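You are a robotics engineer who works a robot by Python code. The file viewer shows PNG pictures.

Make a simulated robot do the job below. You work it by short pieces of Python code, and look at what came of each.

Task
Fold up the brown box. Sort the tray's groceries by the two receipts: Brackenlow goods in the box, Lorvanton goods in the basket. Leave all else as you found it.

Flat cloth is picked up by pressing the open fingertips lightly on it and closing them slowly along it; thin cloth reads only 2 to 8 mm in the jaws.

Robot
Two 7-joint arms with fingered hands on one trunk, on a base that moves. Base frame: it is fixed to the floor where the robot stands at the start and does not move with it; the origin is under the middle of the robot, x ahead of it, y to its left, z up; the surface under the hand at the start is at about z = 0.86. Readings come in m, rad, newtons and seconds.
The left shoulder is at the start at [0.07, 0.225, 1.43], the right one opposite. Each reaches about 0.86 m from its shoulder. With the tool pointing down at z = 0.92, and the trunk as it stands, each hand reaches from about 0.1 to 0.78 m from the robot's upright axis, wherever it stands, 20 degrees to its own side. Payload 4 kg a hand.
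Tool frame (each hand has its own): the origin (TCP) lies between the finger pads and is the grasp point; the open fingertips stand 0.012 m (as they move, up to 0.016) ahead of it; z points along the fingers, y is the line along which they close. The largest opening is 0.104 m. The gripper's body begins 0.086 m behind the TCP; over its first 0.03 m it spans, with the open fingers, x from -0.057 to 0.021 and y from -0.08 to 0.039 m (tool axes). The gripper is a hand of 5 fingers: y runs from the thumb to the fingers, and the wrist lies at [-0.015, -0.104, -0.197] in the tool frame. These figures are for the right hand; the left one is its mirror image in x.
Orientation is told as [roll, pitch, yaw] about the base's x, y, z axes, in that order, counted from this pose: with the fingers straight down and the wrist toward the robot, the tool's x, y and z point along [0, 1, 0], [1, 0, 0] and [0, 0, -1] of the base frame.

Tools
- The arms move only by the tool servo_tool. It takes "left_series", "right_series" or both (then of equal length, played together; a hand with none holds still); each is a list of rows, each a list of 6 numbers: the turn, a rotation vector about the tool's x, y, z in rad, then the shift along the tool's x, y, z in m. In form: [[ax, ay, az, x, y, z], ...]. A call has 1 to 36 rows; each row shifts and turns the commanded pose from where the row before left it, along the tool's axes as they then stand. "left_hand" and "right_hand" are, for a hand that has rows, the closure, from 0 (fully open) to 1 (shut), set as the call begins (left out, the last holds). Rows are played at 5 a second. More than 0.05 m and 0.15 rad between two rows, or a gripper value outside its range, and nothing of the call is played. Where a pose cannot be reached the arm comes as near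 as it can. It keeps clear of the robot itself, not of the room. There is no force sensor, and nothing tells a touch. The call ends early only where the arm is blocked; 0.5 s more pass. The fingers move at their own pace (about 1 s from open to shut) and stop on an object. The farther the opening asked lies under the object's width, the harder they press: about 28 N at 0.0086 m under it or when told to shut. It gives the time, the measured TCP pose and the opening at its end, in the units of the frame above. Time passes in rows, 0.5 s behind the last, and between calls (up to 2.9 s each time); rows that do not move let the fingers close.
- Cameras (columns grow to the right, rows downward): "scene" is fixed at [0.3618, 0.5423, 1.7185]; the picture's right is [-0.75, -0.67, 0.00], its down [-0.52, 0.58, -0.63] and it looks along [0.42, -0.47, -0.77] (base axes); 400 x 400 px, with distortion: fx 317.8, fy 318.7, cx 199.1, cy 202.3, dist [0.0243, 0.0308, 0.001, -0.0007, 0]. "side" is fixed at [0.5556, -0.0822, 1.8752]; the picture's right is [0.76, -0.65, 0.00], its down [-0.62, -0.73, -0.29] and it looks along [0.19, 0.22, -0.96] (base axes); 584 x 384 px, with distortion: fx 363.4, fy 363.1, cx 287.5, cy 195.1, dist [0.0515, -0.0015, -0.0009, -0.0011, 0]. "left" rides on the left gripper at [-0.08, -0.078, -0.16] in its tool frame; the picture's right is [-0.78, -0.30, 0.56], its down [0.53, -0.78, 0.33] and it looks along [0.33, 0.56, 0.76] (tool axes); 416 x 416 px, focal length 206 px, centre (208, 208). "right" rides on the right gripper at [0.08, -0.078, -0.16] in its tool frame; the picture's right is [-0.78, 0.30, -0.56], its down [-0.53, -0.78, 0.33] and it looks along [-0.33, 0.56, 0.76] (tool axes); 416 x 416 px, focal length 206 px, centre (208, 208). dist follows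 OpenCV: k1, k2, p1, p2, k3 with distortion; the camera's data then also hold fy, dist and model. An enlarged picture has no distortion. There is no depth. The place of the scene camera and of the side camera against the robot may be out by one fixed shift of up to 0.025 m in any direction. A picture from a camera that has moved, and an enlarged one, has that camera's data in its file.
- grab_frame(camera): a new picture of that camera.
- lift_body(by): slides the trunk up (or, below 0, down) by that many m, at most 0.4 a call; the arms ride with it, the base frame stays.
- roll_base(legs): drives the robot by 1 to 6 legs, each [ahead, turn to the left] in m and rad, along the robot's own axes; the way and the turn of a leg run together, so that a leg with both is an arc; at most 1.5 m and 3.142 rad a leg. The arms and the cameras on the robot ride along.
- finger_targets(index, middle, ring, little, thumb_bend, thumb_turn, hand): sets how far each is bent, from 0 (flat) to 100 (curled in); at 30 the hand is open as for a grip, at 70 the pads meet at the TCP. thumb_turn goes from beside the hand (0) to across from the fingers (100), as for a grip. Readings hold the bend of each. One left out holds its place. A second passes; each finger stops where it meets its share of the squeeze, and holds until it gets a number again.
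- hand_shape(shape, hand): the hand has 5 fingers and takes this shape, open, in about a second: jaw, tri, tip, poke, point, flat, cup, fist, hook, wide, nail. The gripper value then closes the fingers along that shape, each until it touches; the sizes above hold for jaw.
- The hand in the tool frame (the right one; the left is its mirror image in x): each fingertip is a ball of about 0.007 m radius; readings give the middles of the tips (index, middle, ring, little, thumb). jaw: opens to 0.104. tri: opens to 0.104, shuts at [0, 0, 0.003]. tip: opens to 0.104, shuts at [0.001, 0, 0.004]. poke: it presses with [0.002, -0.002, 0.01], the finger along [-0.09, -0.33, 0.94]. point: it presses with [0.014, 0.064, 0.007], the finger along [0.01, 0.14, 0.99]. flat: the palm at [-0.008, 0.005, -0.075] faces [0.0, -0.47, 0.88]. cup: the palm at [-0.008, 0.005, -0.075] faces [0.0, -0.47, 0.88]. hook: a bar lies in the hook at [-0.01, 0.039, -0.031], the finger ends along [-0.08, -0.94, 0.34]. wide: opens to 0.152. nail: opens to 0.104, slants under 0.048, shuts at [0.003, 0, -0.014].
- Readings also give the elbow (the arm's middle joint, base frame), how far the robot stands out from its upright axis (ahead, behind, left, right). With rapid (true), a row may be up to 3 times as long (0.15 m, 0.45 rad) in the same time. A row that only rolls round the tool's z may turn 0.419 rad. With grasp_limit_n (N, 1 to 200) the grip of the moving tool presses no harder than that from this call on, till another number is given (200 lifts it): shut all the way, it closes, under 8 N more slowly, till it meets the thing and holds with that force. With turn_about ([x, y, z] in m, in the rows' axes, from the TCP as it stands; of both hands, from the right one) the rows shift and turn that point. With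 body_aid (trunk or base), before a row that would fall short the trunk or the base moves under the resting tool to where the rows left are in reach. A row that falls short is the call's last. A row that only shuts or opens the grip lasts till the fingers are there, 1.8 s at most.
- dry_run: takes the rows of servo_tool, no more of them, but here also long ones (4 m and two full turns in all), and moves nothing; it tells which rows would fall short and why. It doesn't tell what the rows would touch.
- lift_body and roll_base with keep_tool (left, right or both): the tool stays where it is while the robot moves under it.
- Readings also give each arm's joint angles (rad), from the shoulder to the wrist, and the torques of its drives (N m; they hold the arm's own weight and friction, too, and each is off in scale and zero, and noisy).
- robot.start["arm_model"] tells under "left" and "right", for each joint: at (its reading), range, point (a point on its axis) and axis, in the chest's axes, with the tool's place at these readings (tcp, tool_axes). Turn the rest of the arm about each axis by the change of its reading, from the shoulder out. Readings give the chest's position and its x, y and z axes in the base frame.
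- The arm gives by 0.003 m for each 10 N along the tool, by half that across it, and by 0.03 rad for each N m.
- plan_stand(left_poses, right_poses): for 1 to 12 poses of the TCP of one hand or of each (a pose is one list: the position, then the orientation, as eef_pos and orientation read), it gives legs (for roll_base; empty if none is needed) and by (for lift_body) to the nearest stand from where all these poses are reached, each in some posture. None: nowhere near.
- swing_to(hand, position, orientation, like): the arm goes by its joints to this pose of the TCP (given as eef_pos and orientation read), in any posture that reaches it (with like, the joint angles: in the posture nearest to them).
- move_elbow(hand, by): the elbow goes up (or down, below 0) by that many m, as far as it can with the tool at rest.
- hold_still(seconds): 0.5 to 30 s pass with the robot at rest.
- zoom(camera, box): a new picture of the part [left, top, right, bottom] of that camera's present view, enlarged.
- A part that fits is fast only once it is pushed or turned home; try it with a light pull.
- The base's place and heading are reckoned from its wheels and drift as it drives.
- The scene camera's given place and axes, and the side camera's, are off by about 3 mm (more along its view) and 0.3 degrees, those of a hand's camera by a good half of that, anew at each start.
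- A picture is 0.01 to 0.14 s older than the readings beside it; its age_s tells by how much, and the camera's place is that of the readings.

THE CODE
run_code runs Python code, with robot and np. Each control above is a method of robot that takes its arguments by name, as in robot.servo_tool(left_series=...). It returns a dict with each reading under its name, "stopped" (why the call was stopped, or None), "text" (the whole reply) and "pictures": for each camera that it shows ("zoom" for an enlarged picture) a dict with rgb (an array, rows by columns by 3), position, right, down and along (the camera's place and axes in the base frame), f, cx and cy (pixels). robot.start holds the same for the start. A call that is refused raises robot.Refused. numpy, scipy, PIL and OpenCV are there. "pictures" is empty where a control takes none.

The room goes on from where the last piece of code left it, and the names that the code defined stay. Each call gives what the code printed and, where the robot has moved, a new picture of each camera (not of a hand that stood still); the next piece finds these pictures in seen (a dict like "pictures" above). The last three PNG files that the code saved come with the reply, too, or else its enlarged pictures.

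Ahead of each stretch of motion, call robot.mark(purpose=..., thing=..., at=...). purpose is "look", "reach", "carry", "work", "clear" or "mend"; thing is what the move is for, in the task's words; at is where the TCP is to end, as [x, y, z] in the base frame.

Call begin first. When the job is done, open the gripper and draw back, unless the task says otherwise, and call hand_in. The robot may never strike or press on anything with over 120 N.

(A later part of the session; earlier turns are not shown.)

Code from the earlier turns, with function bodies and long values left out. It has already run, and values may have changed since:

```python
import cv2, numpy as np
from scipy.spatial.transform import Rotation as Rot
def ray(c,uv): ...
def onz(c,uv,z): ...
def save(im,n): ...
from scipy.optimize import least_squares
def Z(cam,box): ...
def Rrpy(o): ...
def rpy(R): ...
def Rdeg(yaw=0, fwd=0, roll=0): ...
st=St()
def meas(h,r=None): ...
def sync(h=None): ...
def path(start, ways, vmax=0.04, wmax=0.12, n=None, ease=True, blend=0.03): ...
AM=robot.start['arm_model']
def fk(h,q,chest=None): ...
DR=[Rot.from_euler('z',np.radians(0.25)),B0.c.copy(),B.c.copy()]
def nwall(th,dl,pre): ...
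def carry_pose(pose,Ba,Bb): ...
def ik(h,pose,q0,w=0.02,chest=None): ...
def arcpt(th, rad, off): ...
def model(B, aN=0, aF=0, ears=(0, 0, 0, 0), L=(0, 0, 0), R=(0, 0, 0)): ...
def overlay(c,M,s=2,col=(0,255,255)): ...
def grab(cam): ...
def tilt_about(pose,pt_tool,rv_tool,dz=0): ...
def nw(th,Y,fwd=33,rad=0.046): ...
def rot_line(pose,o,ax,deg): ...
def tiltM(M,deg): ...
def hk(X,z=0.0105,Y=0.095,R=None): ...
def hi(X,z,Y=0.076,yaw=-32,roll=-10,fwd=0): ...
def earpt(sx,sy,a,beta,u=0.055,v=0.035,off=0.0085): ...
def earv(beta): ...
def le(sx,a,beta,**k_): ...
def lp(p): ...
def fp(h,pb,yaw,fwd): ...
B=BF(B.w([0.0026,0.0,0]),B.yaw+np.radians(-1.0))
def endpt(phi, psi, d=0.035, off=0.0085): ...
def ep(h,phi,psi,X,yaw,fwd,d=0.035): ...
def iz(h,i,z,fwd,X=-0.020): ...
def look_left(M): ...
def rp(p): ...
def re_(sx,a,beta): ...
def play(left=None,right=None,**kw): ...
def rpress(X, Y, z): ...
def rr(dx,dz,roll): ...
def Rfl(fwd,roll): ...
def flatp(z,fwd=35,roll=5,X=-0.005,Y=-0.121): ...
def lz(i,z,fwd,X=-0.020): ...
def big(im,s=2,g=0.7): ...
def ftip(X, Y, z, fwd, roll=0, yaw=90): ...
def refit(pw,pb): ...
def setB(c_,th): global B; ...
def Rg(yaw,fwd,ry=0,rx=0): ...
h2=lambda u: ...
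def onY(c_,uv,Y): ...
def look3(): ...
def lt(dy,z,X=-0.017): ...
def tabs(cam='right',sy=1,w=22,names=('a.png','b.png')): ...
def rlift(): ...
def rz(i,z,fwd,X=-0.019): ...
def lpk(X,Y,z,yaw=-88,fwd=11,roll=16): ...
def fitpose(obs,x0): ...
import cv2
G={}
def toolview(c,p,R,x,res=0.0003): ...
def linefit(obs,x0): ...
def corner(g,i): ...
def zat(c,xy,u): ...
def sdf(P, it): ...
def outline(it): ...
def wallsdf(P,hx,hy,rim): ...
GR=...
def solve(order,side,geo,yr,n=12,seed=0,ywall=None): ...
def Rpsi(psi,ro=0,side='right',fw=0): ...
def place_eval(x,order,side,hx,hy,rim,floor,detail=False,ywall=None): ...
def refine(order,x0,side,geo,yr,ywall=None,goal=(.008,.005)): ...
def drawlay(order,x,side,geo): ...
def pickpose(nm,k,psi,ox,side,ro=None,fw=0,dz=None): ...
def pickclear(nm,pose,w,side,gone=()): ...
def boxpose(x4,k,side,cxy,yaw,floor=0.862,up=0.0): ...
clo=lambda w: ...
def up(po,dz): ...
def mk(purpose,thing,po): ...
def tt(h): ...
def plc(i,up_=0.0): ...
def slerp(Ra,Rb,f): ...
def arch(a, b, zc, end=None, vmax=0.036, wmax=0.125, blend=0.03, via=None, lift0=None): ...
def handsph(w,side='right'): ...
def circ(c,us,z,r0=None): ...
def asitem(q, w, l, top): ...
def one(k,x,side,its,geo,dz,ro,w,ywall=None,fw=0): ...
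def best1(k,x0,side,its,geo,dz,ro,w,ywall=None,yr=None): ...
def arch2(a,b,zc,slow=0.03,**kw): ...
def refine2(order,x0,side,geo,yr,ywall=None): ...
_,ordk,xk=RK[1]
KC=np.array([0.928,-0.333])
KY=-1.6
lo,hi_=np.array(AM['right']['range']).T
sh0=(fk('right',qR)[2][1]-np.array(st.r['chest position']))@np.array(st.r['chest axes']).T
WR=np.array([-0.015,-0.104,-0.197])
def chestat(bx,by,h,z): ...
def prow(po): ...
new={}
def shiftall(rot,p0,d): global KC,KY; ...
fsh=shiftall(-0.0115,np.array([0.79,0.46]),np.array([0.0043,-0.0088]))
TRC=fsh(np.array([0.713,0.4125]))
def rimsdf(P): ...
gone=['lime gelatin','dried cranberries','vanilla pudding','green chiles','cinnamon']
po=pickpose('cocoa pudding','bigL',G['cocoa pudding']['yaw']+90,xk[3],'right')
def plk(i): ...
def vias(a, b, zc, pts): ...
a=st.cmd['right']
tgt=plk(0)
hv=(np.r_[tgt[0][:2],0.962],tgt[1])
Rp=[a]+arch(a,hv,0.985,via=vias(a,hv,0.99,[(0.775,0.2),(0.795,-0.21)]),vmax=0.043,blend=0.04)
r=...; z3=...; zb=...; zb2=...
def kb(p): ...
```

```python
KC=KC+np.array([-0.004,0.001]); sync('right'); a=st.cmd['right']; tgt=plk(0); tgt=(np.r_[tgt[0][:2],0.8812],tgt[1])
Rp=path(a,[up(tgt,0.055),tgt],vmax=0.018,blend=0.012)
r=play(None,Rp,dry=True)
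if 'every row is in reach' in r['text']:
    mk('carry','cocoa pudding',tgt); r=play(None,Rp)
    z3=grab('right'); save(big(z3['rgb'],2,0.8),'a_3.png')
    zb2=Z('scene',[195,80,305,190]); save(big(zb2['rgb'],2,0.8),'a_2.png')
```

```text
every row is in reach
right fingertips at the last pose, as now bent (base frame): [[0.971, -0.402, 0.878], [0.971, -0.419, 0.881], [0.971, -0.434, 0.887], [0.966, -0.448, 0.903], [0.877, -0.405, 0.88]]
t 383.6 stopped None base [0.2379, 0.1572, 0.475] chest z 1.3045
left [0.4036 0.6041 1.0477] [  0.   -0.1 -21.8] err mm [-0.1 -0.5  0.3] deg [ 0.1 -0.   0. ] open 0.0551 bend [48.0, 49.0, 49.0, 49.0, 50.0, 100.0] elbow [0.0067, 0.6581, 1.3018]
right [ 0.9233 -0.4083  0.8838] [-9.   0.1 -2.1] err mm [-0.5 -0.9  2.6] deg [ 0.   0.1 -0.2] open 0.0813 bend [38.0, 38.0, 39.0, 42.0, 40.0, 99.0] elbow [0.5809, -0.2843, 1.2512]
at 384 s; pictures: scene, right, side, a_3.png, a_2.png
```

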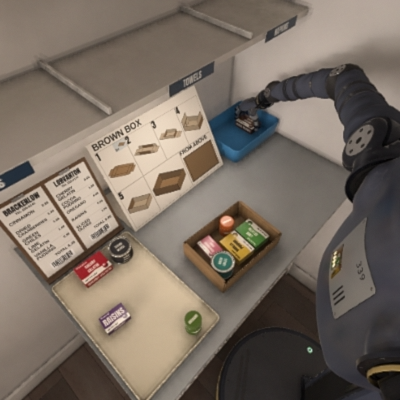

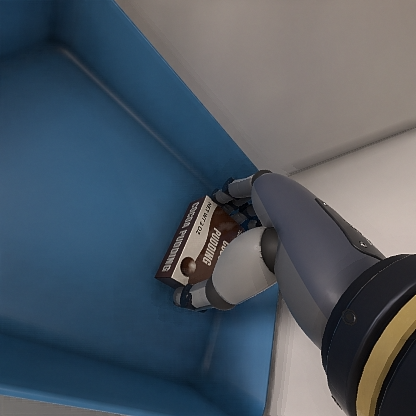

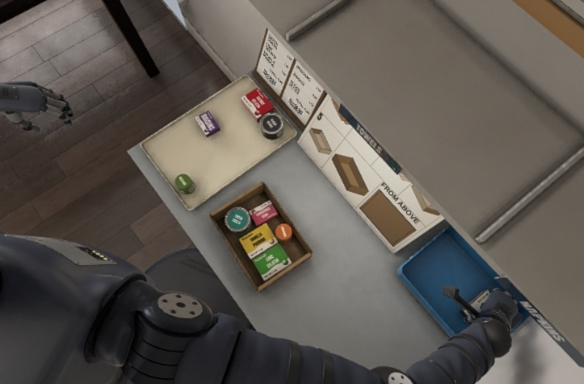

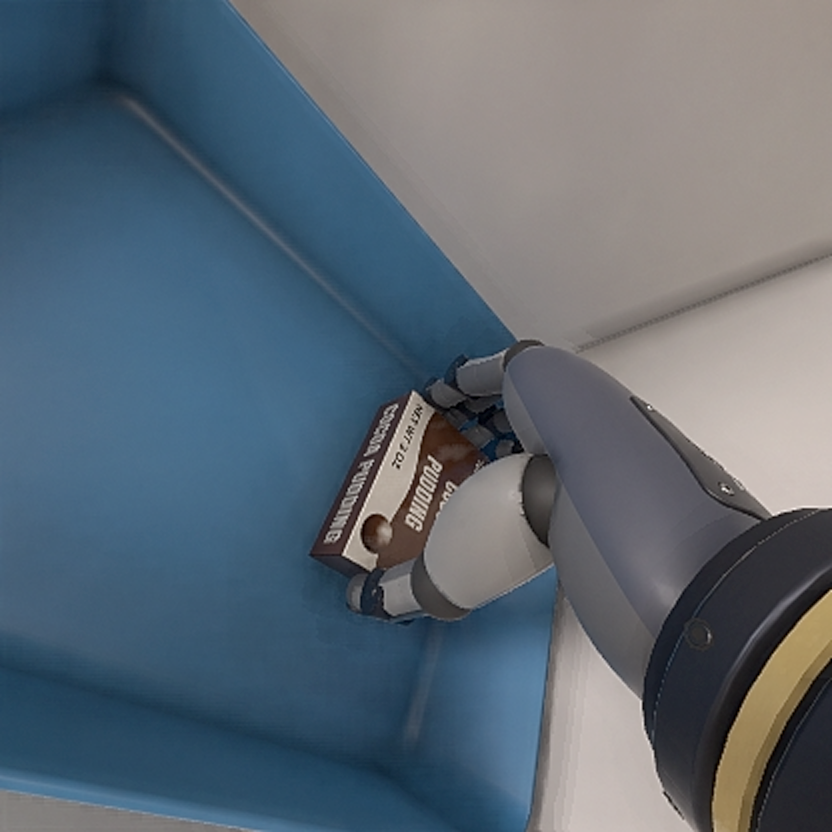

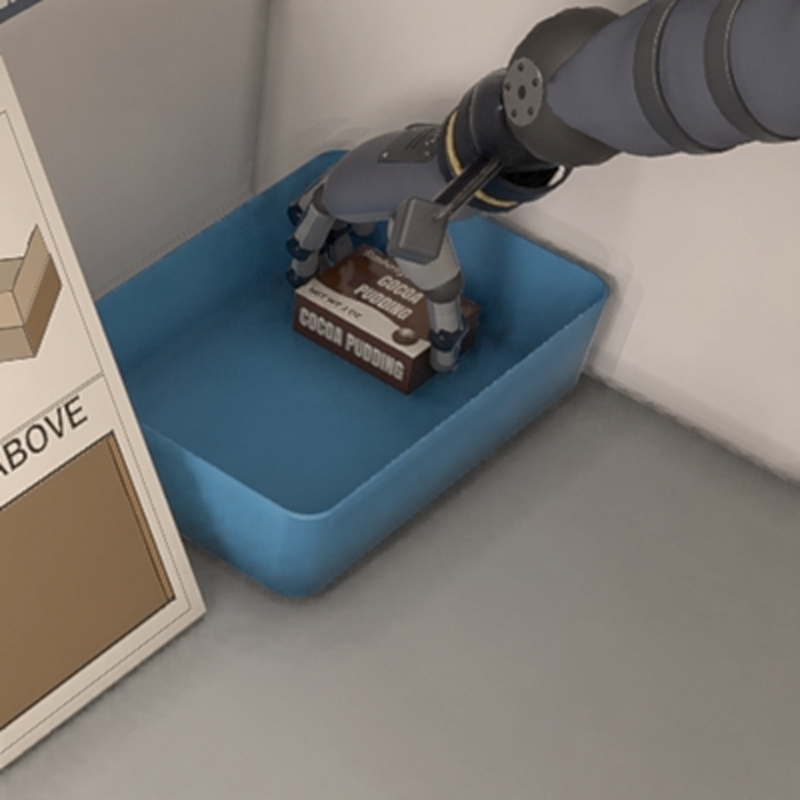

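```python
gone.append('cocoa pudding')
po=pickpose('raisins','smS',G['raisins']['yaw'],xk[7],'right',dz=0.005); print(po[0],pickclear('',po,.094,'right',gone))
a=st.cmd['right']
Rp=[a]+arch2(a,po,0.972,via=vias(a,po,0.985,[(0.79,-0.21),(0.74,0.2)]),vmax=0.043,blend=0.035); print(len(Rp),np.round([p[0] for p in Rp],3).tolist())
q=np.array(st.r['right_joint angles'])
for p_ in Rp[::4]+[Rp[-1]]:
    q,e=ik('right',p_,q); print(round(e,4),np.degrees(q).round(0),fk('right',q)[2][3].round(3))
r=play(None,Rp,dry=True)
if 'every row is in reach' in r['text']:
    mk('reach','raisins',po)
    r=play(None,Rp,rh=clo(0.094)); print(tt('right'))
    z3=Z('right',[86,130,286,330]); save(big(z3['rgb'],2,0.8),'a_3.png')
    zb=Z('side',[385,215,545,375]); save(big(zb['rgb'],2,0.7),'a_1.png')
```

```text
[0.7177 0.4652 0.879 ] {'floor': 4.0}
30 [[0.924, -0.407, 0.881], [0.924, -0.407, 0.904], [0.924, -0.407, 0.945], [0.914, -0.392, 0.97], [0.892, -0.36, 0.975], [0.868, -0.326, 0.977], [0.845, -0.291, 0.98], [0.822, -0.257, 0.982], [0.799, -0.222, 0.984], [0.787, -0.183, 0.985], [0.782, -0.142, 0.985], [0.777, -0.1, 0.985], [0.772, -0.058, 0.985], [0.766, -0.017, 0.985], [0.761, 0.025, 0.985], [0.756, 0.066, 0.985], [0.751, 0.108, 0.985], [0.746, 0.149, 0.985], [0.741, 0.191, 0.985], [0.737, 0.232, 0.983], [0.734, 0.274, 0.981], [0.73, 0.316, 0.979], [0.727, 0.357, 0.977], [0.723, 0.399, 0.975], [0.72, 0.44, 0.972], [0.718, 0.463, 0.953], [0.718, 0.465, 0.924], [0.718, 0.465, 0.901], [0.718, 0.465, 0.888], [0.718, 0.465, 0.879]]
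0.0 [ 24.  82. -67.  45. -50.  18. 148.] [ 0.582 -0.282  1.247]
0.0013 [-12. 109. -48.  77. -46.   5. 168.] [ 0.576 -0.278  1.391]
0.0006 [-27. 131. -48. 116. -20. -26. 164.] [ 0.616 -0.192  1.481]
0.0005 [-43. 147. -22. 133.   8. -43. 162.] [ 0.666 -0.084  1.491]
0.0006 [-58. 147.  20. 131.  44. -63. 142.] [ 0.702 -0.052  1.438]
0.6436 [-66. 147.  43. 122.  56. -62. 132.] [ 0.716 -0.038  1.407]
1.7415 [-66. 147.  49. 117.  57. -48. 130.] [ 0.716 -0.037  1.408]
2.3386 [-66. 147.  41. 117.  51. -39. 136.] [ 0.716 -0.039  1.406]
2.3892 [-66. 147.  41. 117.  51. -38. 136.] [ 0.716 -0.039  1.406]
right hand would fall short: row 19, 20, 21, 22, 23, 24, 25, 26, 27, 28, 29, 30 (row 19: joint 1, 2 at its end (1 is at the shoulder); short by 0.028 m and 0.0 rad; another posture of the arm reaches the last pose; with body_aid the robot looks for a place from which the rows are in reach)
right fingertips at the last pose, as now bent (base frame): [[0.763, 0.465, 0.879], [0.761, 0.448, 0.879], [0.759, 0.433, 0.883], [0.753, 0.417, 0.896], [0.67, 0.473, 0.88]]
at 384 s; pictures: scene, side
```

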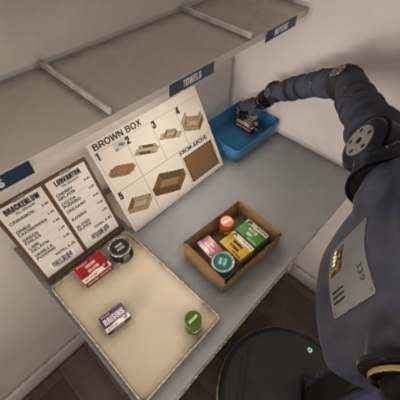

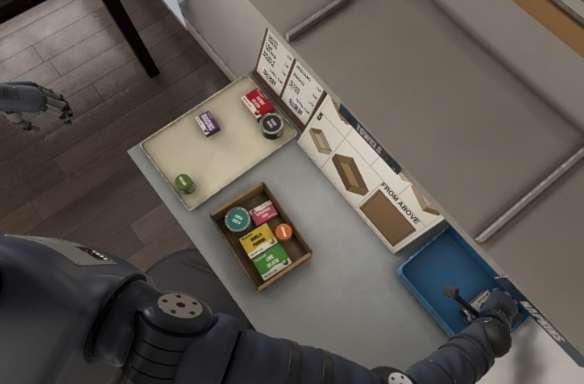

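```python
def sim(Rp,q=None,every=4,pr=True):
    q=np.array(st.r['right_joint angles']) if q is None else q; out=[]
    for i,p_ in enumerate(Rp):
        q,e=ik('right',p_,q); P7=fk('right',q)[2]; out.append((e,q,P7[3],P7[5]))
        if pr and (i%every==0 or i==len(Rp)-1): print('  ',i,round(e,3),np.degrees(q).round(0),P7[3].round(3))
    return out
a=st.cmd['right']
poL=pickpose('raisins','smL',G['raisins']['yaw']+90,-0.005,'right',dz=0.005); print(pickclear('',poL,.094,'right',gone))
RpL=[a]+arch2(a,poL,0.972,via=vias(a,poL,0.985,[(0.79,-0.21),(0.755,0.2)]),vmax=0.043,blend=0.035)
print('long-side grip'); oL=sim(RpL); r=play(None,RpL,dry=True)
RpS=[a]+arch2(a,po,0.972,via=[(np.array([0.79,-0.21,0.98]),Rpsi(20,4)),(np.array([0.77,0.1,0.98]),Rpsi(40))],vmax=0.043,blend=0.035)
print('short-side grip'); oS=sim(RpS); r=play(None,RpS,dry=True)
```

```text
{'raisins': 10.5, 'rim': 6.9, 'floor': 4.0}
long-side grip
   0 0.0 [ 24.  82. -67.  45. -50.  18. 148.] [ 0.582 -0.282  1.247]
   4 0.0 [ 22. 102. -67.  75. -66.  15. 171.] [ 0.541 -0.306  1.356]
   8 0.0 [ -8. 122. -57. 110. -55. -12. 167.] [ 0.565 -0.251  1.462]
   12 0.0 [-33. 135. -31. 125. -38. -25. 156.] [ 0.635 -0.16   1.487]
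   16 0.0 [-47. 147.  -3. 127. -15. -25. 141.] [ 0.678 -0.072  1.478]
   20 0.025 [-66. 147.  34. 115.  36. -24.  83.] [ 0.717 -0.04   1.404]
   24 1.197 [-66. 147.  43. 112.  43. -12.  67.] [ 0.716 -0.038  1.407]
   28 1.911 [-66. 147.  37. 113.  10.  -9.  97.] [ 0.717 -0.04   1.405]
   29 1.972 [-66. 147.  36. 114.   7.  -9. 100.] [ 0.717 -0.04   1.405]
right hand would fall short: row 22, 23, 24, 25, 26, 27, 28, 29, 30 (row 22: joint 1, 2 at its end (1 is at the shoulder); short by 0.038 m and 0.052 rad; another posture of the arm reaches the last pose; with body_aid the robot looks for a place from which the rows are in reach)
right fingertips at the last pose, as now bent (base frame): [[0.711, 0.512, 0.879], [0.727, 0.509, 0.879], [0.743, 0.507, 0.883], [0.759, 0.502, 0.896], [0.703, 0.418, 0.88]]
short-side grip
   0 0.0 [ 24.  82. -67.  45. -50.  18. 148.] [ 0.582 -0.282  1.247]
   4 0.0 [ 24. 102. -69.  75. -63.  15. 168.] [ 0.54  -0.307  1.354]
   8 0.0 [  3. 118. -63. 109. -61.  -8. 169.] [ 0.542 -0.276  1.443]
   12 0.0 [-31. 131. -31. 124. -36. -24. 156.] [ 0.629 -0.181  1.475]
   16 0.0 [-49. 147.  -2. 127. -11. -30. 147.] [ 0.683 -0.069  1.47 ]
   20 0.405 [-66. 147.  38. 121.  42. -51. 120.] [ 0.716 -0.039  1.405]
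   24 1.715 [-66. 147.  49. 117.  56. -47. 129.] [ 0.716 -0.037  1.408]
   28 2.339 [-66. 147.  41. 117.  51. -39. 136.] [ 0.716 -0.039  1.406]
   29 2.389 [-66. 147.  41. 117.  51. -38. 136.] [ 0.716 -0.039  1.406]
right hand would fall short: row 20, 21, 22, 23, 24, 25, 26, 27, 28, 29, 30 (row 20: joint 1, 2 at its end (1 is at the shoulder); short by 0.011 m and 0.017 rad; another posture of the arm reaches the last pose; with body_aid the robot looks for a place from which the rows are in reach)
right fingertips at the last pose, as now bent (base frame): [[0.764, 0.465, 0.879], [0.761, 0.448, 0.879], [0.759, 0.432, 0.883], [0.753, 0.417, 0.896], [0.67, 0.473, 0.88]]
at 384 s; pictures: scene, side
```

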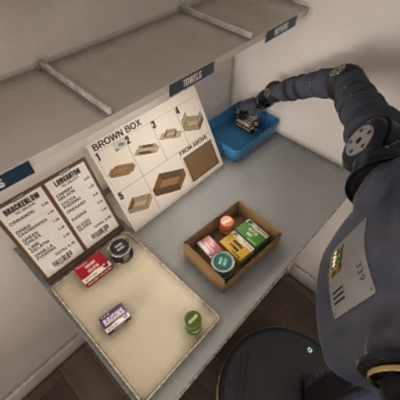

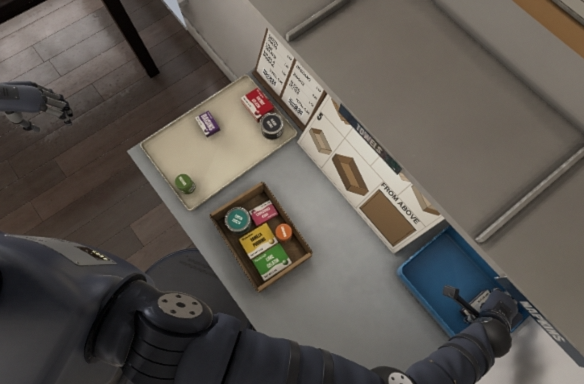

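```python
def jac(h,q):
    p,R,P7=fk(h,q); J=np.zeros((6,7))
    for i in range(7):
        d=q.copy(); d[i]+=1e-5; p2,R2,_=fk(h,d); J[:3,i]=(p2-p)/1e-5; J[3:,i]=Rot.from_matrix(R2@R.T).as_rotvec()/1e-5
    return J
def nullwalk(q,sign,n=400,step=0.03):
    pose=fk('right',q)[:2]; out=[]; v0=None
    for i in range(n):
        v=np.linalg.svd(jac('right',q))[2][-1]
        if v0 is None: v*=np.sign((fk('right',q+v*1e-3)[2][3][2]-fk('right',q)[2][3][2])*sign)
        elif v@v0<0: v=-v
        v0=v; q=q+v*step
        p,R,_=fk('right',q); q=q+np.linalg.pinv(jac('right',q))@np.r_[pose[0]-p,Rot.from_matrix(pose[1]@R.T).as_rotvec()]
        out.append((q.copy(),fk('right',q)[2][3]))
        if (q<lo).any() or (q>hi_).any(): break
    return out
qn=np.array(st.r['right_joint angles'])
for q_,e_ in nullwalk(qn,-1,n=110)[::8]: print(np.degrees(q_).round(0),e_.round(3))
# replay of the last carry in the model
q0_=ik('right',PK0:=(np.array([0.7834,0.4581,0.883]),Rpsi(79.3,9)),np.radians([45,9,-52,68,36,-55,-11]))[0]; print(fk('right',q0_)[2][3])
hv=(np.array([0.9278,-0.4084,0.962]),Rpsi(-2,9))
Rp0=arch(PK0,hv,0.985,via=vias(PK0,hv,0.99,[(0.775,0.2),(0.795,-0.21)]),vmax=0.043,blend=0.04); o_=sim(Rp0,q0_,every=3)
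```

```text
[ 24.  82. -66.  46. -51.  18. 150.] [ 0.581 -0.283  1.249]
[ 16.  81. -56.  46. -57.  19. 152.] [ 0.577 -0.285  1.245]
[  9.  81. -46.  46. -62.  20. 154.] [ 0.573 -0.286  1.24 ]
[  3.  79. -36.  46. -68.  22. 156.] [ 0.568 -0.287  1.233]
[ -2.  78. -25.  46. -75.  24. 158.] [ 0.563 -0.288  1.224]
[ -6.  75. -15.  46. -82.  27. 160.] [ 0.557 -0.288  1.213]
[ -8.  72.  -5.  46. -90.  30. 160.] [ 0.551 -0.286  1.199]
[ -8.  68.   4.  46. -99.  34. 159.] [ 0.546 -0.282  1.182]
[  -7.   64.   13.   46. -107.   38.  158.] [ 0.543 -0.275  1.164]
[  -4.   60.   21.   46. -116.   43.  155.] [ 0.542 -0.264  1.145]
[  -0.   56.   29.   46. -124.   47.  152.] [ 0.545 -0.251  1.128]
[   4.   52.   36.   46. -133.   50.  148.] [ 0.551 -0.236  1.114]
[   8.   49.   44.   46. -141.   54.  143.] [ 0.56  -0.219  1.102]
[  13.   46.   52.   46. -149.   56.  139.] [ 0.571 -0.202  1.094]
[0.6302 0.0711 1.0786]
   0 0.0 [ 46.   9. -52.  71.  37. -59. -11.] [0.636 0.069 1.084]
   3 0.0 [ 47.  17. -48.  89.  37. -72.  -2.] [0.655 0.029 1.094]
   6 0.0 [ 35.  34. -41. 111.  35. -77.   9.] [ 0.637 -0.083  1.083]
   9 0.0 [ 20.  52. -29. 124.  38. -73.  18.] [ 0.598 -0.197  1.114]
   12 0.0 [-15.  74.  -1. 129.  43. -57.  28.] [ 0.544 -0.294  1.209]
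   15 0.0 [-42.  56.  37. 125.  50. -60.   9.] [ 0.437 -0.308  1.165]
   18 0.0 [-48.  50.  52. 113.  58. -59.  -3.] [ 0.398 -0.308  1.161]
   21 0.0 [-41.  59.  49.  88.  62. -55.  -7.] [ 0.453 -0.311  1.178]
   24 0.0 [-23.  71.  29.  57.  72. -47. -14.] [ 0.528 -0.3    1.206]
   25 0.0 [-20.  70.  26.  56.  72. -46. -15.] [ 0.53  -0.297  1.2  ]
at 384 s; pictures: none, as the robot has not moved
```

```python
AXr=np.array(AM['right']['axis'],float); AXr/=np.linalg.norm(AXr,axis=1)[:,None]; PTr=np.array(AM['right']['point']); ATr=np.array(AM['right']['at']); TCPr=np.array(AM['right']['tcp']); TAr=np.array(AM['right']['tool_axes']).T
def fkj(q,chest):
    R=np.eye(3); t=np.zeros(3); ax=np.zeros((7,3)); pt=np.zeros((7,3))
    for i in range(7):
        ax[i]=R@AXr[i]; pt[i]=R@PTr[i]+t; Rm=cv2.Rodrigues(AXr[i]*(q[i]-ATr[i]))[0]; t=t+R@(PTr[i]-Rm@PTr[i]); R=R@Rm
    p=R@TCPr+t; cp,cR=chest; J=np.r_[cR@np.cross(ax,p-pt).T,cR@ax.T]
    return cp+cR@p,cR@R@TAr,J,pt@cR.T+cp
MID=(lo+hi_)/2; HALF=(hi_-lo)/2
def ctl(q,start,ps,chest,k=0.,pw=1,W=None,sub=3,tail=2,ref=None):
    out=[]; prev=start; Wi=np.ones(7) if W is None else W
    for po in list(ps)+[ps[-1]]*tail:
        for s_ in range(1,sub+1):
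            g=(prev[0]+(po[0]-prev[0])*s_/sub,slerp(prev[1],po[1],s_/sub))
            for it in range(2):
                p,R,J,P7=fkj(q,chest); e=np.r_[g[0]-p,cv2.Rodrigues(g[1]@R.T)[0].ravel()]
                Jp=(Wi[:,None]*J.T)@np.linalg.inv((J*Wi)@J.T+1e-5*np.eye(6)); dq=Jp@e
                if it==0 and k:
                    u=(q-MID)/HALF if ref is None else (q-ref); gr=-np.sign(u)*np.abs(u)**pw; dq=dq+(np.eye(7)-Jp@J)@gr*k/sub
                q=np.clip(q+dq,lo,hi_)
        p,R,J,P7=fkj(q,chest); out.append((np.linalg.norm(p-po[0]),q.copy(),P7[3],P7[5])); prev=po
    return out
def qfrom(pose,elb,q0,chest):
    s=least_squares(lambda q:np.r_[(fkj(q,chest)[0]-pose[0])*10,Rot.from_matrix(fkj(q,chest)[1].T@pose[1]).as_rotvec()*2,(fkj(q,chest)[3][3]-elb)*3],np.radians(q0)); return s.x
C1=(np.array([0.0633,0.191,1.3046]),Rot.from_euler('z',-0.194).as_matrix()); C2=(np.array(st.r['chest position']),np.array(st.r['chest axes']).T)
A1=(np.array([0.586,-0.0116,0.8874]),Rrpy(np.radians([0.3,4.8,84.4]))); P1=[A1]*2+path(A1,[up(A1,.075),(np.array([0.52,-0.10,1.02]),Rdeg(62,0)),(np.array([0.42,-0.205,1.04]),Rdeg(30,0))],vmax=0.035,blend=0.03)
A2=P1[-1]; P2=[A2]*7+path(A2,[(np.array([0.60,0.02,1.04]),Rpsi(35))],vmax=0.032)
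A3=(np.array([0.7631,0.3558,1.0426]),Rpsi(73.5)); P3=path(A3,[up(PK0,0.085),up(PK0,0.03)],vmax=0.03,blend=0.025)[:-1]+[up(PK0,0.024),up(PK0,0.01),PK0]
A0=(np.array([0.4778,-0.114,0.8873]),A1[1]); P0=[A0]*4+path(A0,[A1],vmax=0.017)
DATA=[(A0,P0,C1,[0.184,-0.276,1.0916],[0.2945,-0.1852,1.0888]),(A1,P1,C1,[0.2945,-0.1852,1.0888],[0.0439,-0.3445,1.1783]),(A2,P2,C1,[0.0426,-0.3459,1.1806],[0.2902,-0.2053,1.1]),(A3,P3,C2,[0.6664,-0.013,1.1017],[0.6281,0.0717,1.0756]),(PK0,[PK0]+Rp0,C2,[0.6281,0.0717,1.0756],[0.6238,-0.2502,1.3506])]
Q0=[qfrom(d[0],np.array(d[3]),[30,30,-40,90,40,-60,0],d[2]) for d in DATA]; print(np.degrees(Q0).round(0)); print('start posture',np.degrees(robot.start['right_joint angles']).round(0))
for k,pw,ref in[(0,1,None),(.03,1,None),(.1,1,None),(.1,3,None),(.3,3,None),(.3,7,None),(1,7,None),(.03,1,ATr),(.1,1,ATr)]:
    print(k,pw,ref is not None,[((ctl(q,d[0],d[1],d[2],k,pw,ref=ref)[-1][2]-d[4])*1000).round(0).tolist() for q,d in zip(Q0,DATA)])
```

```text
[[ 29.  42. -37.  91.  80. -81. -69.]
 [ 44.  20. -44.  69.  71. -81. -67.]
 [ -4.  68.   4. 122.  79. -66. -13.]
 [ 46.  24. -40. 101.  50. -82.   2.]
 [ 44.   8. -52.  68.  36. -56. -13.]]
start posture [ -7.  26.   0. 113.  21. -67.  10.]
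0 1 False [[0.0, -1.0, 1.0], [-2.0, 2.0, -7.0], [1.0, -2.0, 1.0], [2.0, -0.0, 3.0], [-89.0, -56.0, -113.0]]
0.03 1 False [[1.0, -4.0, 3.0], [-4.0, -8.0, 19.0], [2.0, -10.0, 9.0], [3.0, -1.0, 4.0], [10.0, 8.0, 5.0]]
0.1 1 False [[2.0, -7.0, 7.0], [-1.0, -23.0, 80.0], [4.0, -22.0, 23.0], [6.0, -2.0, 7.0], [5.0, 3.0, 4.0]]
0.1 3 False [[4.0, -11.0, 11.0], [-1.0, -23.0, 81.0], [3.0, -17.0, 16.0], [9.0, -3.0, 10.0], [2.0, 1.0, 3.0]]
0.3 3 False [[7.0, -21.0, 23.0], [4.0, -26.0, 110.0], [6.0, -35.0, 39.0], [19.0, -7.0, 19.0], [6.0, 5.0, 4.0]]
0.3 7 False [[3.0, -11.0, 11.0], [-2.0, -22.0, 74.0], [2.0, -12.0, 11.0], [6.0, -2.0, 7.0], [-3.0, -4.0, 1.0]]
1 7 False [[9.0, -23.0, 27.0], [4.0, -26.0, 111.0], [4.0, -28.0, 29.0], [15.0, -5.0, 15.0], [-3.0, -4.0, 1.0]]
0.03 1 True [[-5.0, 26.0, -20.0], [20.0, 50.0, -87.0], [-2.0, 23.0, -19.0], [-19.0, 9.0, -13.0], [-89.0, -25.0, -193.0]]
0.1 1 True [[-8.0, 52.0, -33.0], [40.0, 82.0, -121.0], [-4.0, 54.0, -38.0], [-43.0, 24.0, -26.0], [-81.0, -8.0, -214.0]]
at 384 s; pictures: none, as the robot has not moved
```

```python
a=st.cmd['right']; qn=np.array(st.r['right_joint angles'])
V1=(np.array([0.775,-0.27,0.995]),Rpsi(5,6))
Pa=[a]+path(a,[(np.r_[a[0][:2],0.968],a[1]),V1],vmax=0.035,blend=0.03)
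for k in(0,.015,.03):
    o_=ctl(qn,a,Pa,C2,k); print(k,np.degrees(o_[-1][1]).round(0),o_[-1][2].round(3),'max elbow x/z',max(o[2][0] for o in o_).round(3),max(o[2][2] for o in o_).round(3))
q1=o_[-1][1]
def swingpath(q1,q2,n=10):
    for f in np.linspace(0,1,n+1):
        p,R,J,P7=fkj(q1+(q2-q1)*f,C2); H=handsph(.094); P=H[:,:3]@R.T+p
        print('  %.1f'%f,p.round(3),np.degrees(rpy(R)).round(0),'hand xmax %.3f zmin %.3f ymin %.3f'%((P[:,0]+H[:,3]).max(),(P[:,2]-H[:,3]).min(),(P[:,1]-H[:,3]).min()),'elb',P7[3].round(2),'wr',P7[5].round(2))
for V2,eb in(((np.array([0.74,0.10,1.0]),Rpsi(15)),[0.55,-0.15,1.08]),((np.array([0.72,0.30,1.0]),Rpsi(5)),[0.58,0.02,1.06])):
    q2=qfrom(V2,np.array(eb),[10,30,-20,110,20,-85,30],C2); q2=ik('right',V2,q2)[0]; print('to',V2[0],np.degrees(q2).round(0)); swingpath(q1,q2)
```

```text
0 [ -3. 125. -67. 112. -49. -16. 170.] [ 0.548 -0.252  1.477] max elbow x/z 0.582 1.477
0.015 [ -2. 124. -68. 112. -46. -15. 167.] [ 0.543 -0.256  1.476] max elbow x/z 0.582 1.476
0.03 [  0. 124. -68. 112. -44. -15. 164.] [ 0.539 -0.26   1.474] max elbow x/z 0.582 1.475
to [0.74 0.1  1.  ] [  1.  43. -10. 137.  21. -94.  45.]
  0.0 [ 0.775 -0.27   0.995] [-6. -0.  5.] hand xmax 0.848 zmin 0.983 ymin -0.317 elb [ 0.54 -0.26  1.47] wr [ 0.67 -0.27  1.19]
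  0.1 [ 0.803 -0.195  0.971] [-2. -7. 10.] hand xmax 0.872 zmin 0.954 ymin -0.247 elb [ 0.55 -0.28  1.43] wr [ 0.68 -0.23  1.15]
  0.2 [ 0.824 -0.129  0.962] [  0. -14.  12.] hand xmax 0.889 zmin 0.938 ymin -0.185 elb [ 0.56 -0.29  1.39] wr [ 0.68 -0.18  1.13]
  0.3 [ 0.837 -0.073  0.961] [  1. -20.  12.] hand xmax 0.901 zmin 0.932 ymin -0.133 elb [ 0.56 -0.3   1.34] wr [ 0.68 -0.13  1.11]
  0.4 [ 0.844 -0.029  0.966] [  2. -23.  10.] hand xmax 0.906 zmin 0.934 ymin -0.090 elb [ 0.57 -0.3   1.3 ] wr [ 0.68 -0.08  1.11]
  0.5 [0.843 0.006 0.973] [  2. -24.   8.] hand xmax 0.904 zmin 0.940 ymin -0.055 elb [ 0.57 -0.29  1.25] wr [ 0.67 -0.04  1.11]
  0.6 [0.836 0.033 0.979] [  1. -23.   6.] hand xmax 0.896 zmin 0.947 ymin -0.027 elb [ 0.56 -0.28  1.21] wr [ 0.67 -0.    1.12]
  0.7 [0.821 0.054 0.984] [  0. -19.   5.] hand xmax 0.882 zmin 0.956 ymin -0.004 elb [ 0.56 -0.27  1.17] wr [0.66 0.02 1.14]
  0.8 [0.799 0.072 0.988] [ -1. -13.   6.] hand xmax 0.864 zmin 0.965 ymin 0.016 elb [ 0.55 -0.25  1.13] wr [0.66 0.04 1.16]
  0.9 [0.772 0.087 0.993] [-1. -7.  9.] hand xmax 0.841 zmin 0.977 ymin 0.034 elb [ 0.54 -0.22  1.09] wr [0.65 0.05 1.18]
  1.0 [0.74 0.1  1.  ] [-0.  0. 15.] hand xmax 0.814 zmin 0.989 ymin 0.050 elb [ 0.53 -0.19  1.06] wr [0.64 0.06 1.2 ]
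to [0.72 0.3  1.  ] [  31.   14.  -44.  116.   -2. -113.   62.]
  0.0 [ 0.775 -0.27   0.995] [-6. -0.  5.] hand xmax 0.848 zmin 0.983 ymin -0.317 elb [ 0.54 -0.26  1.47] wr [ 0.67 -0.27  1.19]
  0.1 [ 0.807 -0.205  0.961] [-1. -9.  8.] hand xmax 0.875 zmin 0.941 ymin -0.260 elb [ 0.55 -0.29  1.42] wr [ 0.67 -0.24  1.14]
  0.2 [ 0.834 -0.142  0.94 ] [  2. -18.   8.] hand xmax 0.897 zmin 0.913 ymin -0.202 elb [ 0.56 -0.3   1.36] wr [ 0.68 -0.19  1.09]
  0.3 [ 0.855 -0.081  0.93 ] [  4. -25.   5.] hand xmax 0.915 zmin 0.897 ymin -0.145 elb [ 0.56 -0.3   1.29] wr [ 0.68 -0.13  1.06]
  0.4 [ 0.867 -0.024  0.926] [  6. -29.   1.] hand xmax 0.924 zmin 0.890 ymin -0.090 elb [ 0.57 -0.28  1.23] wr [ 0.68 -0.06  1.05]
  0.5 [0.87  0.031 0.926] [  7. -30.  -4.] hand xmax 0.926 zmin 0.889 ymin -0.035 elb [ 0.58 -0.26  1.18] wr [0.68 0.   1.04]
  0.6 [0.863 0.086 0.929] [  7. -28.  -7.] hand xmax 0.919 zmin 0.893 ymin 0.021 elb [ 0.59 -0.22  1.13] wr [0.68 0.07 1.05]
  0.7 [0.844 0.142 0.936] [  6. -23.  -8.] hand xmax 0.902 zmin 0.904 ymin 0.077 elb [ 0.6  -0.17  1.09] wr [0.67 0.13 1.07]
  0.8 [0.813 0.198 0.949] [  4. -16.  -7.] hand xmax 0.873 zmin 0.923 ymin 0.135 elb [ 0.6  -0.11  1.06] wr [0.66 0.19 1.11]
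  0.9 [0.771 0.252 0.97 ] [ 2. -8. -3.] hand xmax 0.838 zmin 0.951 ymin 0.191 elb [ 0.6  -0.05  1.04] wr [0.64 0.24 1.15]
  1.0 [0.72 0.3  1.  ] [-0.  0.  5.] hand xmax 0.793 zmin 0.989 ymin 0.244 elb [0.59 0.01 1.03] wr [0.62 0.28 1.2 ]
at 384 s; pictures: none, as the robot has not moved
```

```python
V1=(np.array([0.815,-0.275,0.975]),Rpsi(5,6))
Pa=[a]+path(a,[(np.r_[a[0][:2],0.965],a[1]),V1],vmax=0.035,blend=0.03)
for k in(0,.03):
    o_=ctl(qn,a,Pa,C2,k); print(k,[np.degrees(o[1][4:]).round(0).tolist() for o in o_[2::2]],np.degrees(o_[-1][1]).round(0),o_[-1][2].round(3))
q1=o_[-1][1]; nw_=nullwalk(q1,-1,n=200)
for q_,e_ in nw_[::14]: print(np.degrees(q_).round(0),e_.round(3))
def rep(name,o_):
    Qs=np.array([o[1] for o in o_]); E=np.array([o[2] for o in o_]); m=np.degrees(np.minimum(Qs-lo,hi_-Qs).min(0))
    near=E[(E[:,1]>-0.09)&(E[:,0]>0.46)]
    print('  %-16s'%name,'err %.3f'%max(o[0] for o in o_),'margin',m.min().round(0),'j',m.argmin()+1,'elbow z %.3f..%.3f ymin %.3f'%(E[:,2].min(),E[:,2].max(),E[:,1].min()),'over box %.3f'%(near[:,2].min() if len(near) else 9),'end',np.degrees(Qs[-1]).round(0),E[-1].round(2))
    return Qs[-1]
def trip(a,b,zc,mid,vmax=0.043):
    return [a]+arch2(a,b,zc,via=[(np.array([x,y,zc]),Rpsi(ps,ro)) for x,y,ps,ro in mid],vmax=vmax,blend=0.035)
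for ze in(1.12,1.07):
  qs=min(nw_,key=lambda t:abs(t[1][2]-ze))[0]
  for k in(0,.03):
    print('elbow',ze,'k',k)
    for nm,pk,ml in(('smS',po,[(0.80,0.05,20,3)]),('smL',poL,[(0.80,0.05,45,3)])):
        P=path(V1,[(np.array([x,y,0.975]),Rpsi(ps,ro)) for x,y,ps,ro in ml]+[up(pk,0.09),pk],vmax=0.043); q=rep(nm+' reach',ctl(qs,V1,P,C2,k))
        pl=plk(1); P=trip(pk,pl,0.965,[ml[0],(0.805,-0.21,ml[0][2]/3,0)]); q=rep(nm+' carry',ctl(q,pk,P,C2,k))
```

```text
0 [[-59.0, 20.0, 159.0], [-67.0, 17.0, 172.0], [-56.0, -0.0, 172.0], [-49.0, -11.0, 172.0], [-48.0, -13.0, 171.0]] [-10. 120. -58. 103. -48. -13. 171.] [ 0.571 -0.256  1.449]
0.03 [[-59.0, 20.0, 159.0], [-67.0, 17.0, 172.0], [-55.0, -0.0, 172.0], [-47.0, -11.0, 170.0], [-44.0, -12.0, 167.0]] [ -7. 119. -59. 103. -43. -12. 166.] [ 0.565 -0.261  1.447]
[ -7. 119. -60. 103. -43. -12. 164.] [ 0.564 -0.262  1.446]
[ -0. 117. -62. 103. -28.  -9. 147.] [ 0.55  -0.275  1.438]
[  5. 116. -65. 103. -13.  -8. 129.] [ 0.54  -0.283  1.432]
[ 10. 115. -68. 103.   3.  -8. 112.] [ 0.531 -0.29   1.426]
[ 16. 114. -70. 103.  18.  -9.  94.] [ 0.522 -0.297  1.419]
[ 23. 113. -74. 103.  33. -10.  77.] [ 0.512 -0.304  1.41 ]
[ 32. 112. -80. 103.  46. -12.  61.] [ 0.498 -0.313  1.397]
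[ 46. 112. -89. 103.  55. -17.  47.] [ 0.48  -0.324  1.376]
[ 64. 112. -99. 103.  60. -23.  36.] [ 0.461 -0.333  1.349]
[  82.  114. -110.  103.   62.  -29.   28.] [ 0.441 -0.339  1.314]
[ 101.  118. -119.  103.   62.  -38.   20.] [ 0.422 -0.338  1.27 ]
[ 119.  123. -125.  103.   60.  -48.   11.] [ 0.407 -0.328  1.214]
[ 135.  131. -128.  103.   55.  -59.    2.] [ 0.402 -0.302  1.15 ]
[ 151.  139. -127.  103.   49.  -71.   -7.] [ 0.412 -0.261  1.089]
[ 165.  148. -123.  103.   40.  -81.  -18.] [ 0.438 -0.207  1.041]
elbow 1.12 k 0
  smS reach        err 0.174 margin 0.0 j 3 elbow z 1.098..1.354 ymin -0.285 over box 1.234 end [  79.  -10. -121.   62.   59.  -77.  124.] [0.65 0.2  1.23]
  smS carry        err 0.010 margin 0.0 j 3 elbow z 1.234..1.352 ymin -0.335 over box 1.234 end [  95.   79. -147.   68.   89.   -7.   32.] [ 0.62 -0.26  1.29]
  smL reach        err 0.116 margin 0.0 j 3 elbow z 1.116..1.368 ymin -0.297 over box 1.292 end [  90.    4. -137.   75.   68.  -11.   46.] [0.7  0.13 1.29]
  smL carry        err 0.009 margin 0.0 j 3 elbow z 1.235..1.367 ymin -0.333 over box 1.292 end [  95.   79. -147.   68.   89.   -7.   32.] [ 0.62 -0.26  1.29]
elbow 1.12 k 0.03
  smS reach        err 0.112 margin 0.0 j 3 elbow z 1.120..1.338 ymin -0.311 over box 1.196 end [  72.   -7. -108.   62.   45.  -84.  119.] [0.65 0.18 1.2 ]
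  smS carry        err 0.000 margin 16.0 j 2 elbow z 1.194..1.334 ymin -0.332 over box 1.194 end [ 54.  83. -96.  68.  81. -15.  29.] [ 0.59 -0.28  1.27]
  smL reach        err 0.076 margin 0.0 j 3 elbow z 1.122..1.336 ymin -0.310 over box 1.251 end [  82.   10. -122.   75.   69.  -21.   31.] [0.71 0.1  1.25]
  smL carry        err 0.000 margin 24.0 j 4 elbow z 1.248..1.321 ymin -0.335 over box 1.248 end [  63.   83. -106.   68.   82.  -14.   30.] [ 0.6  -0.28  1.27]
elbow 1.07 k 0
  smS reach        err 0.593 margin 0.0 j 1 elbow z 1.035..1.418 ymin -0.239 over box 1.409 end [ -66.  147.   52.  101. -121.   78.  -26.] [ 0.72 -0.04  1.41]
  smS carry        err 0.381 margin 0.0 j 1 elbow z 1.327..1.412 ymin -0.295 over box 1.398 end [ -66.  107.    9.   69. -146.   -0.  -82.] [ 0.64 -0.24  1.33]
  smL reach        err 0.290 margin 0.0 j 1 elbow z 1.035..1.407 ymin -0.240 over box 1.316 end [  95.   -2. -147.   75.   40.   -4.   84.] [0.69 0.16 1.32]
  smL carry        err 0.028 margin 0.0 j 3 elbow z 1.235..1.400 ymin -0.333 over box 1.316 end [  95.   79. -147.   68.   89.   -7.   32.] [ 0.62 -0.26  1.29]
elbow 1.07 k 0.03
  smS reach        err 0.592 margin 0.0 j 1 elbow z 1.035..1.417 ymin -0.242 over box 1.409 end [ -66.  147.   52.  101. -121.   77.  -26.] [ 0.72 -0.04  1.41]
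  smS carry        err 0.382 margin 0.0 j 1 elbow z 1.327..1.411 ymin -0.296 over box 1.399 end [ -66.  107.    9.   69. -142.   -0.  -86.] [ 0.64 -0.24  1.33]
  smL reach        err 0.228 margin 0.0 j 1 elbow z 1.068..1.397 ymin -0.270 over box 1.308 end [  93.    0. -144.   75.   59.   -6.   61.] [0.69 0.15 1.31]
  smL carry        err 0.007 margin 0.0 j 3 elbow z 1.252..1.389 ymin -0.336 over box 1.307 end [  87.   81. -135.   68.   86.  -10.   32.] [ 0.61 -0.27  1.29]
at 384 s; pictures: none, as the robot has not moved
```

```python
cs_=grab('scene'); cd_=grab('side')
bl,br=onz(cd_,(297.5,143),0.860),onz(cd_,(394,252),0.860); print(bl.round(3),br.round(3),np.linalg.norm(bl-br))
ey=(bl-br)/np.linalg.norm(bl-br); tops=[]
for u,b_ in(((85,145),bl),((193,86),br)):
    o,d=ray(cs_,u); t=((b_-o)@ey)/(d@ey); tops.append(o+t*d); print((o+t*d).round(3),np.linalg.norm(o+t*d-b_).round(3))
eu=(tops[1]-br)+(tops[0]-bl); eu/=np.linalg.norm(eu); en=np.cross(eu,ey); print('lean',np.degrees(np.arcsin(eu[0])).round(1),en.round(2))
def clearance(P,r):
    d=P-br; u=d@ey; v=d@eu; w=d@en
    sheet=np.sqrt(np.maximum(np.maximum(-u,u-0.75),0)**2+np.maximum(v-0.3,0)**2+np.maximum(w*np.sign(-en[0]),0)**2)
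    shelf=np.hypot(np.maximum(0.82-P[:,0],0),np.maximum(1.285-P[:,2],0))
    wall=P[:,1]+0.462+0.03*(P[:,0]-0.45)
    box=sdf(P,dict(kind='box',c=B.c[:2],yaw=np.degrees(B.yaw),w=.172,l=.242,top=.922)); bas=sdf(P,dict(kind='box',c=KC,yaw=KY,w=.2,l=.27,top=.926))
    return np.array([(x-r).min() for x in(sheet,shelf,wall,box,bas,P[:,2]-0.859)])
H94=np.r_[handsph(.094),[[.08,-.078,-.16,.028],[-.015,-.05,-.125,.04]]]
def armpts(q,H=H94):
    p,R,J,P7=fkj(q,C2); f=np.linspace(0,1,5)[:,None]
    return np.r_[H[:,:3]@R.T+p,P7[3]+(P7[5]-P7[3])*f],np.r_[H[:,3],[.06,.052,.05,.048,.05]],p,R
res=[]
for v1,ps1 in(((0.84,-0.31,0.99),5),((0.80,-0.28,1.0),15),((0.76,-0.26,1.02),20),((0.80,-0.28,1.04),30)):
    V1=(np.array(v1),Rpsi(ps1,5)); Pa=[a]+path(a,[(np.r_[a[0][:2],0.965],a[1]),V1],vmax=0.035,blend=0.03); o_=ctl(qn,a,Pa,C2,.015); q1=o_[-1][1]
    for v2 in((0.74,-0.12),(0.72,0.0),(0.70,0.12),(0.68,0.25)):
      for z2 in(1.0,1.05):
        for ps2 in(20,50,80):
            V2=(np.r_[v2,z2],Rpsi(ps2)); w_=V2[0]+V2[1]@WR; s_=C2[0]+C2[1]@sh0; m_=(w_+s_)/2; dd=w_-s_; side_=np.cross(dd,[0,0,1]); side_/=np.linalg.norm(side_); rad=np.sqrt(max(.32**2-dd@dd/4,0))
            q2=qfrom(V2,m_+rad*(side_*0.77+np.array([0,0,-0.64])),[10,35,-15,115,40,-75,10],C2); q2=ik('right',V2,q2)[0]
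            if np.degrees(np.minimum(q2-lo,hi_-q2).min())<8: continue
            T_=[armpts(q1+(q2-q1)*f) for f in np.linspace(0,1,11)]; cl=np.min([clearance(t[0],t[1]) for t in T_],0); ps_=np.array([t[2] for t in T_])
            res.append((cl.min(),np.linalg.norm(np.diff(ps_,axis=0),axis=1).sum()-np.linalg.norm(V2[0]-V1[0]),min(V1[0][2],z2)-ps_[:,2].min(),v1,ps1,v2,z2,ps2,cl,q2))
res.sort(key=lambda t:-min(t[0],0.07)+0.3*t[1])
for t in res[:10]: print(np.round(t[:3],3),t[3:8],t[8].round(3),np.degrees(t[9]).round(0))
```

```text
[0.888 0.247 0.86 ] [ 0.874 -0.172  0.86 ] 0.41853661210468784
[1.033 0.242 1.13 ] 0.306
[ 1.018 -0.177  1.122] 0.3
lean 28.5 [-0.88  0.03  0.48]
[0.04  0.108 0.009] ((0.76, -0.26, 1.02), 20, (0.68, 0.25), 1.0, 50) [0.04  0.114 0.087 0.049 0.084 0.107] [ 28.  40. -44. 132.  30. -85.  38.]
[0.044 0.129 0.003] ((0.76, -0.26, 1.02), 20, (0.68, 0.25), 1.05, 50) [0.044 0.112 0.087 0.091 0.084 0.133] [ 35.  39. -41. 134.  37. -93.  39.]
[0.035 0.119 0.007] ((0.76, -0.26, 1.02), 20, (0.68, 0.25), 1.0, 20) [0.035 0.119 0.086 0.046 0.084 0.106] [  36.   34.  -56.  132.   16. -105.   70.]
[0.027 0.122 0.02 ] ((0.76, -0.26, 1.02), 20, (0.68, 0.25), 1.0, 80) [0.027 0.107 0.088 0.051 0.084 0.102] [ 27.  42. -36. 125.  54. -76.   1.]
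[0.031 0.139 0.   ] ((0.76, -0.26, 1.02), 20, (0.68, 0.25), 1.05, 80) [0.031 0.092 0.087 0.092 0.084 0.138] [ 33.  41. -34. 127.  59. -83.   4.]
[0.04 0.18 0.  ] ((0.76, -0.26, 1.02), 20, (0.7, 0.12), 1.05, 80) [0.04  0.072 0.09  0.11  0.084 0.149] [  6.  50.   2. 131.  73. -85. -15.]
[0.035 0.165 0.007] ((0.76, -0.26, 1.02), 20, (0.7, 0.12), 1.0, 80) [0.035 0.092 0.091 0.065 0.084 0.121] [ -1.  48.   0. 129.  67. -79. -21.]
[0.009 0.102 0.02 ] ((0.8, -0.28, 1.0), 15, (0.68, 0.25), 1.0, 50) [0.009 0.099 0.092 0.041 0.051 0.09 ] [ 28.  40. -44. 132.  30. -85.  38.]
[0.015 0.135 0.005] ((0.8, -0.28, 1.04), 30, (0.68, 0.25), 1.0, 50) [0.015 0.062 0.079 0.056 0.087 0.113] [ 28.  40. -44. 132.  30. -85.  38.]
[0.01  0.124 0.008] ((0.8, -0.28, 1.0), 15, (0.68, 0.25), 1.05, 50) [0.01  0.099 0.091 0.083 0.052 0.107] [ 35.  39. -41. 134.  37. -93.  39.]
at 384 s; pictures: none, as the robot has not moved
```

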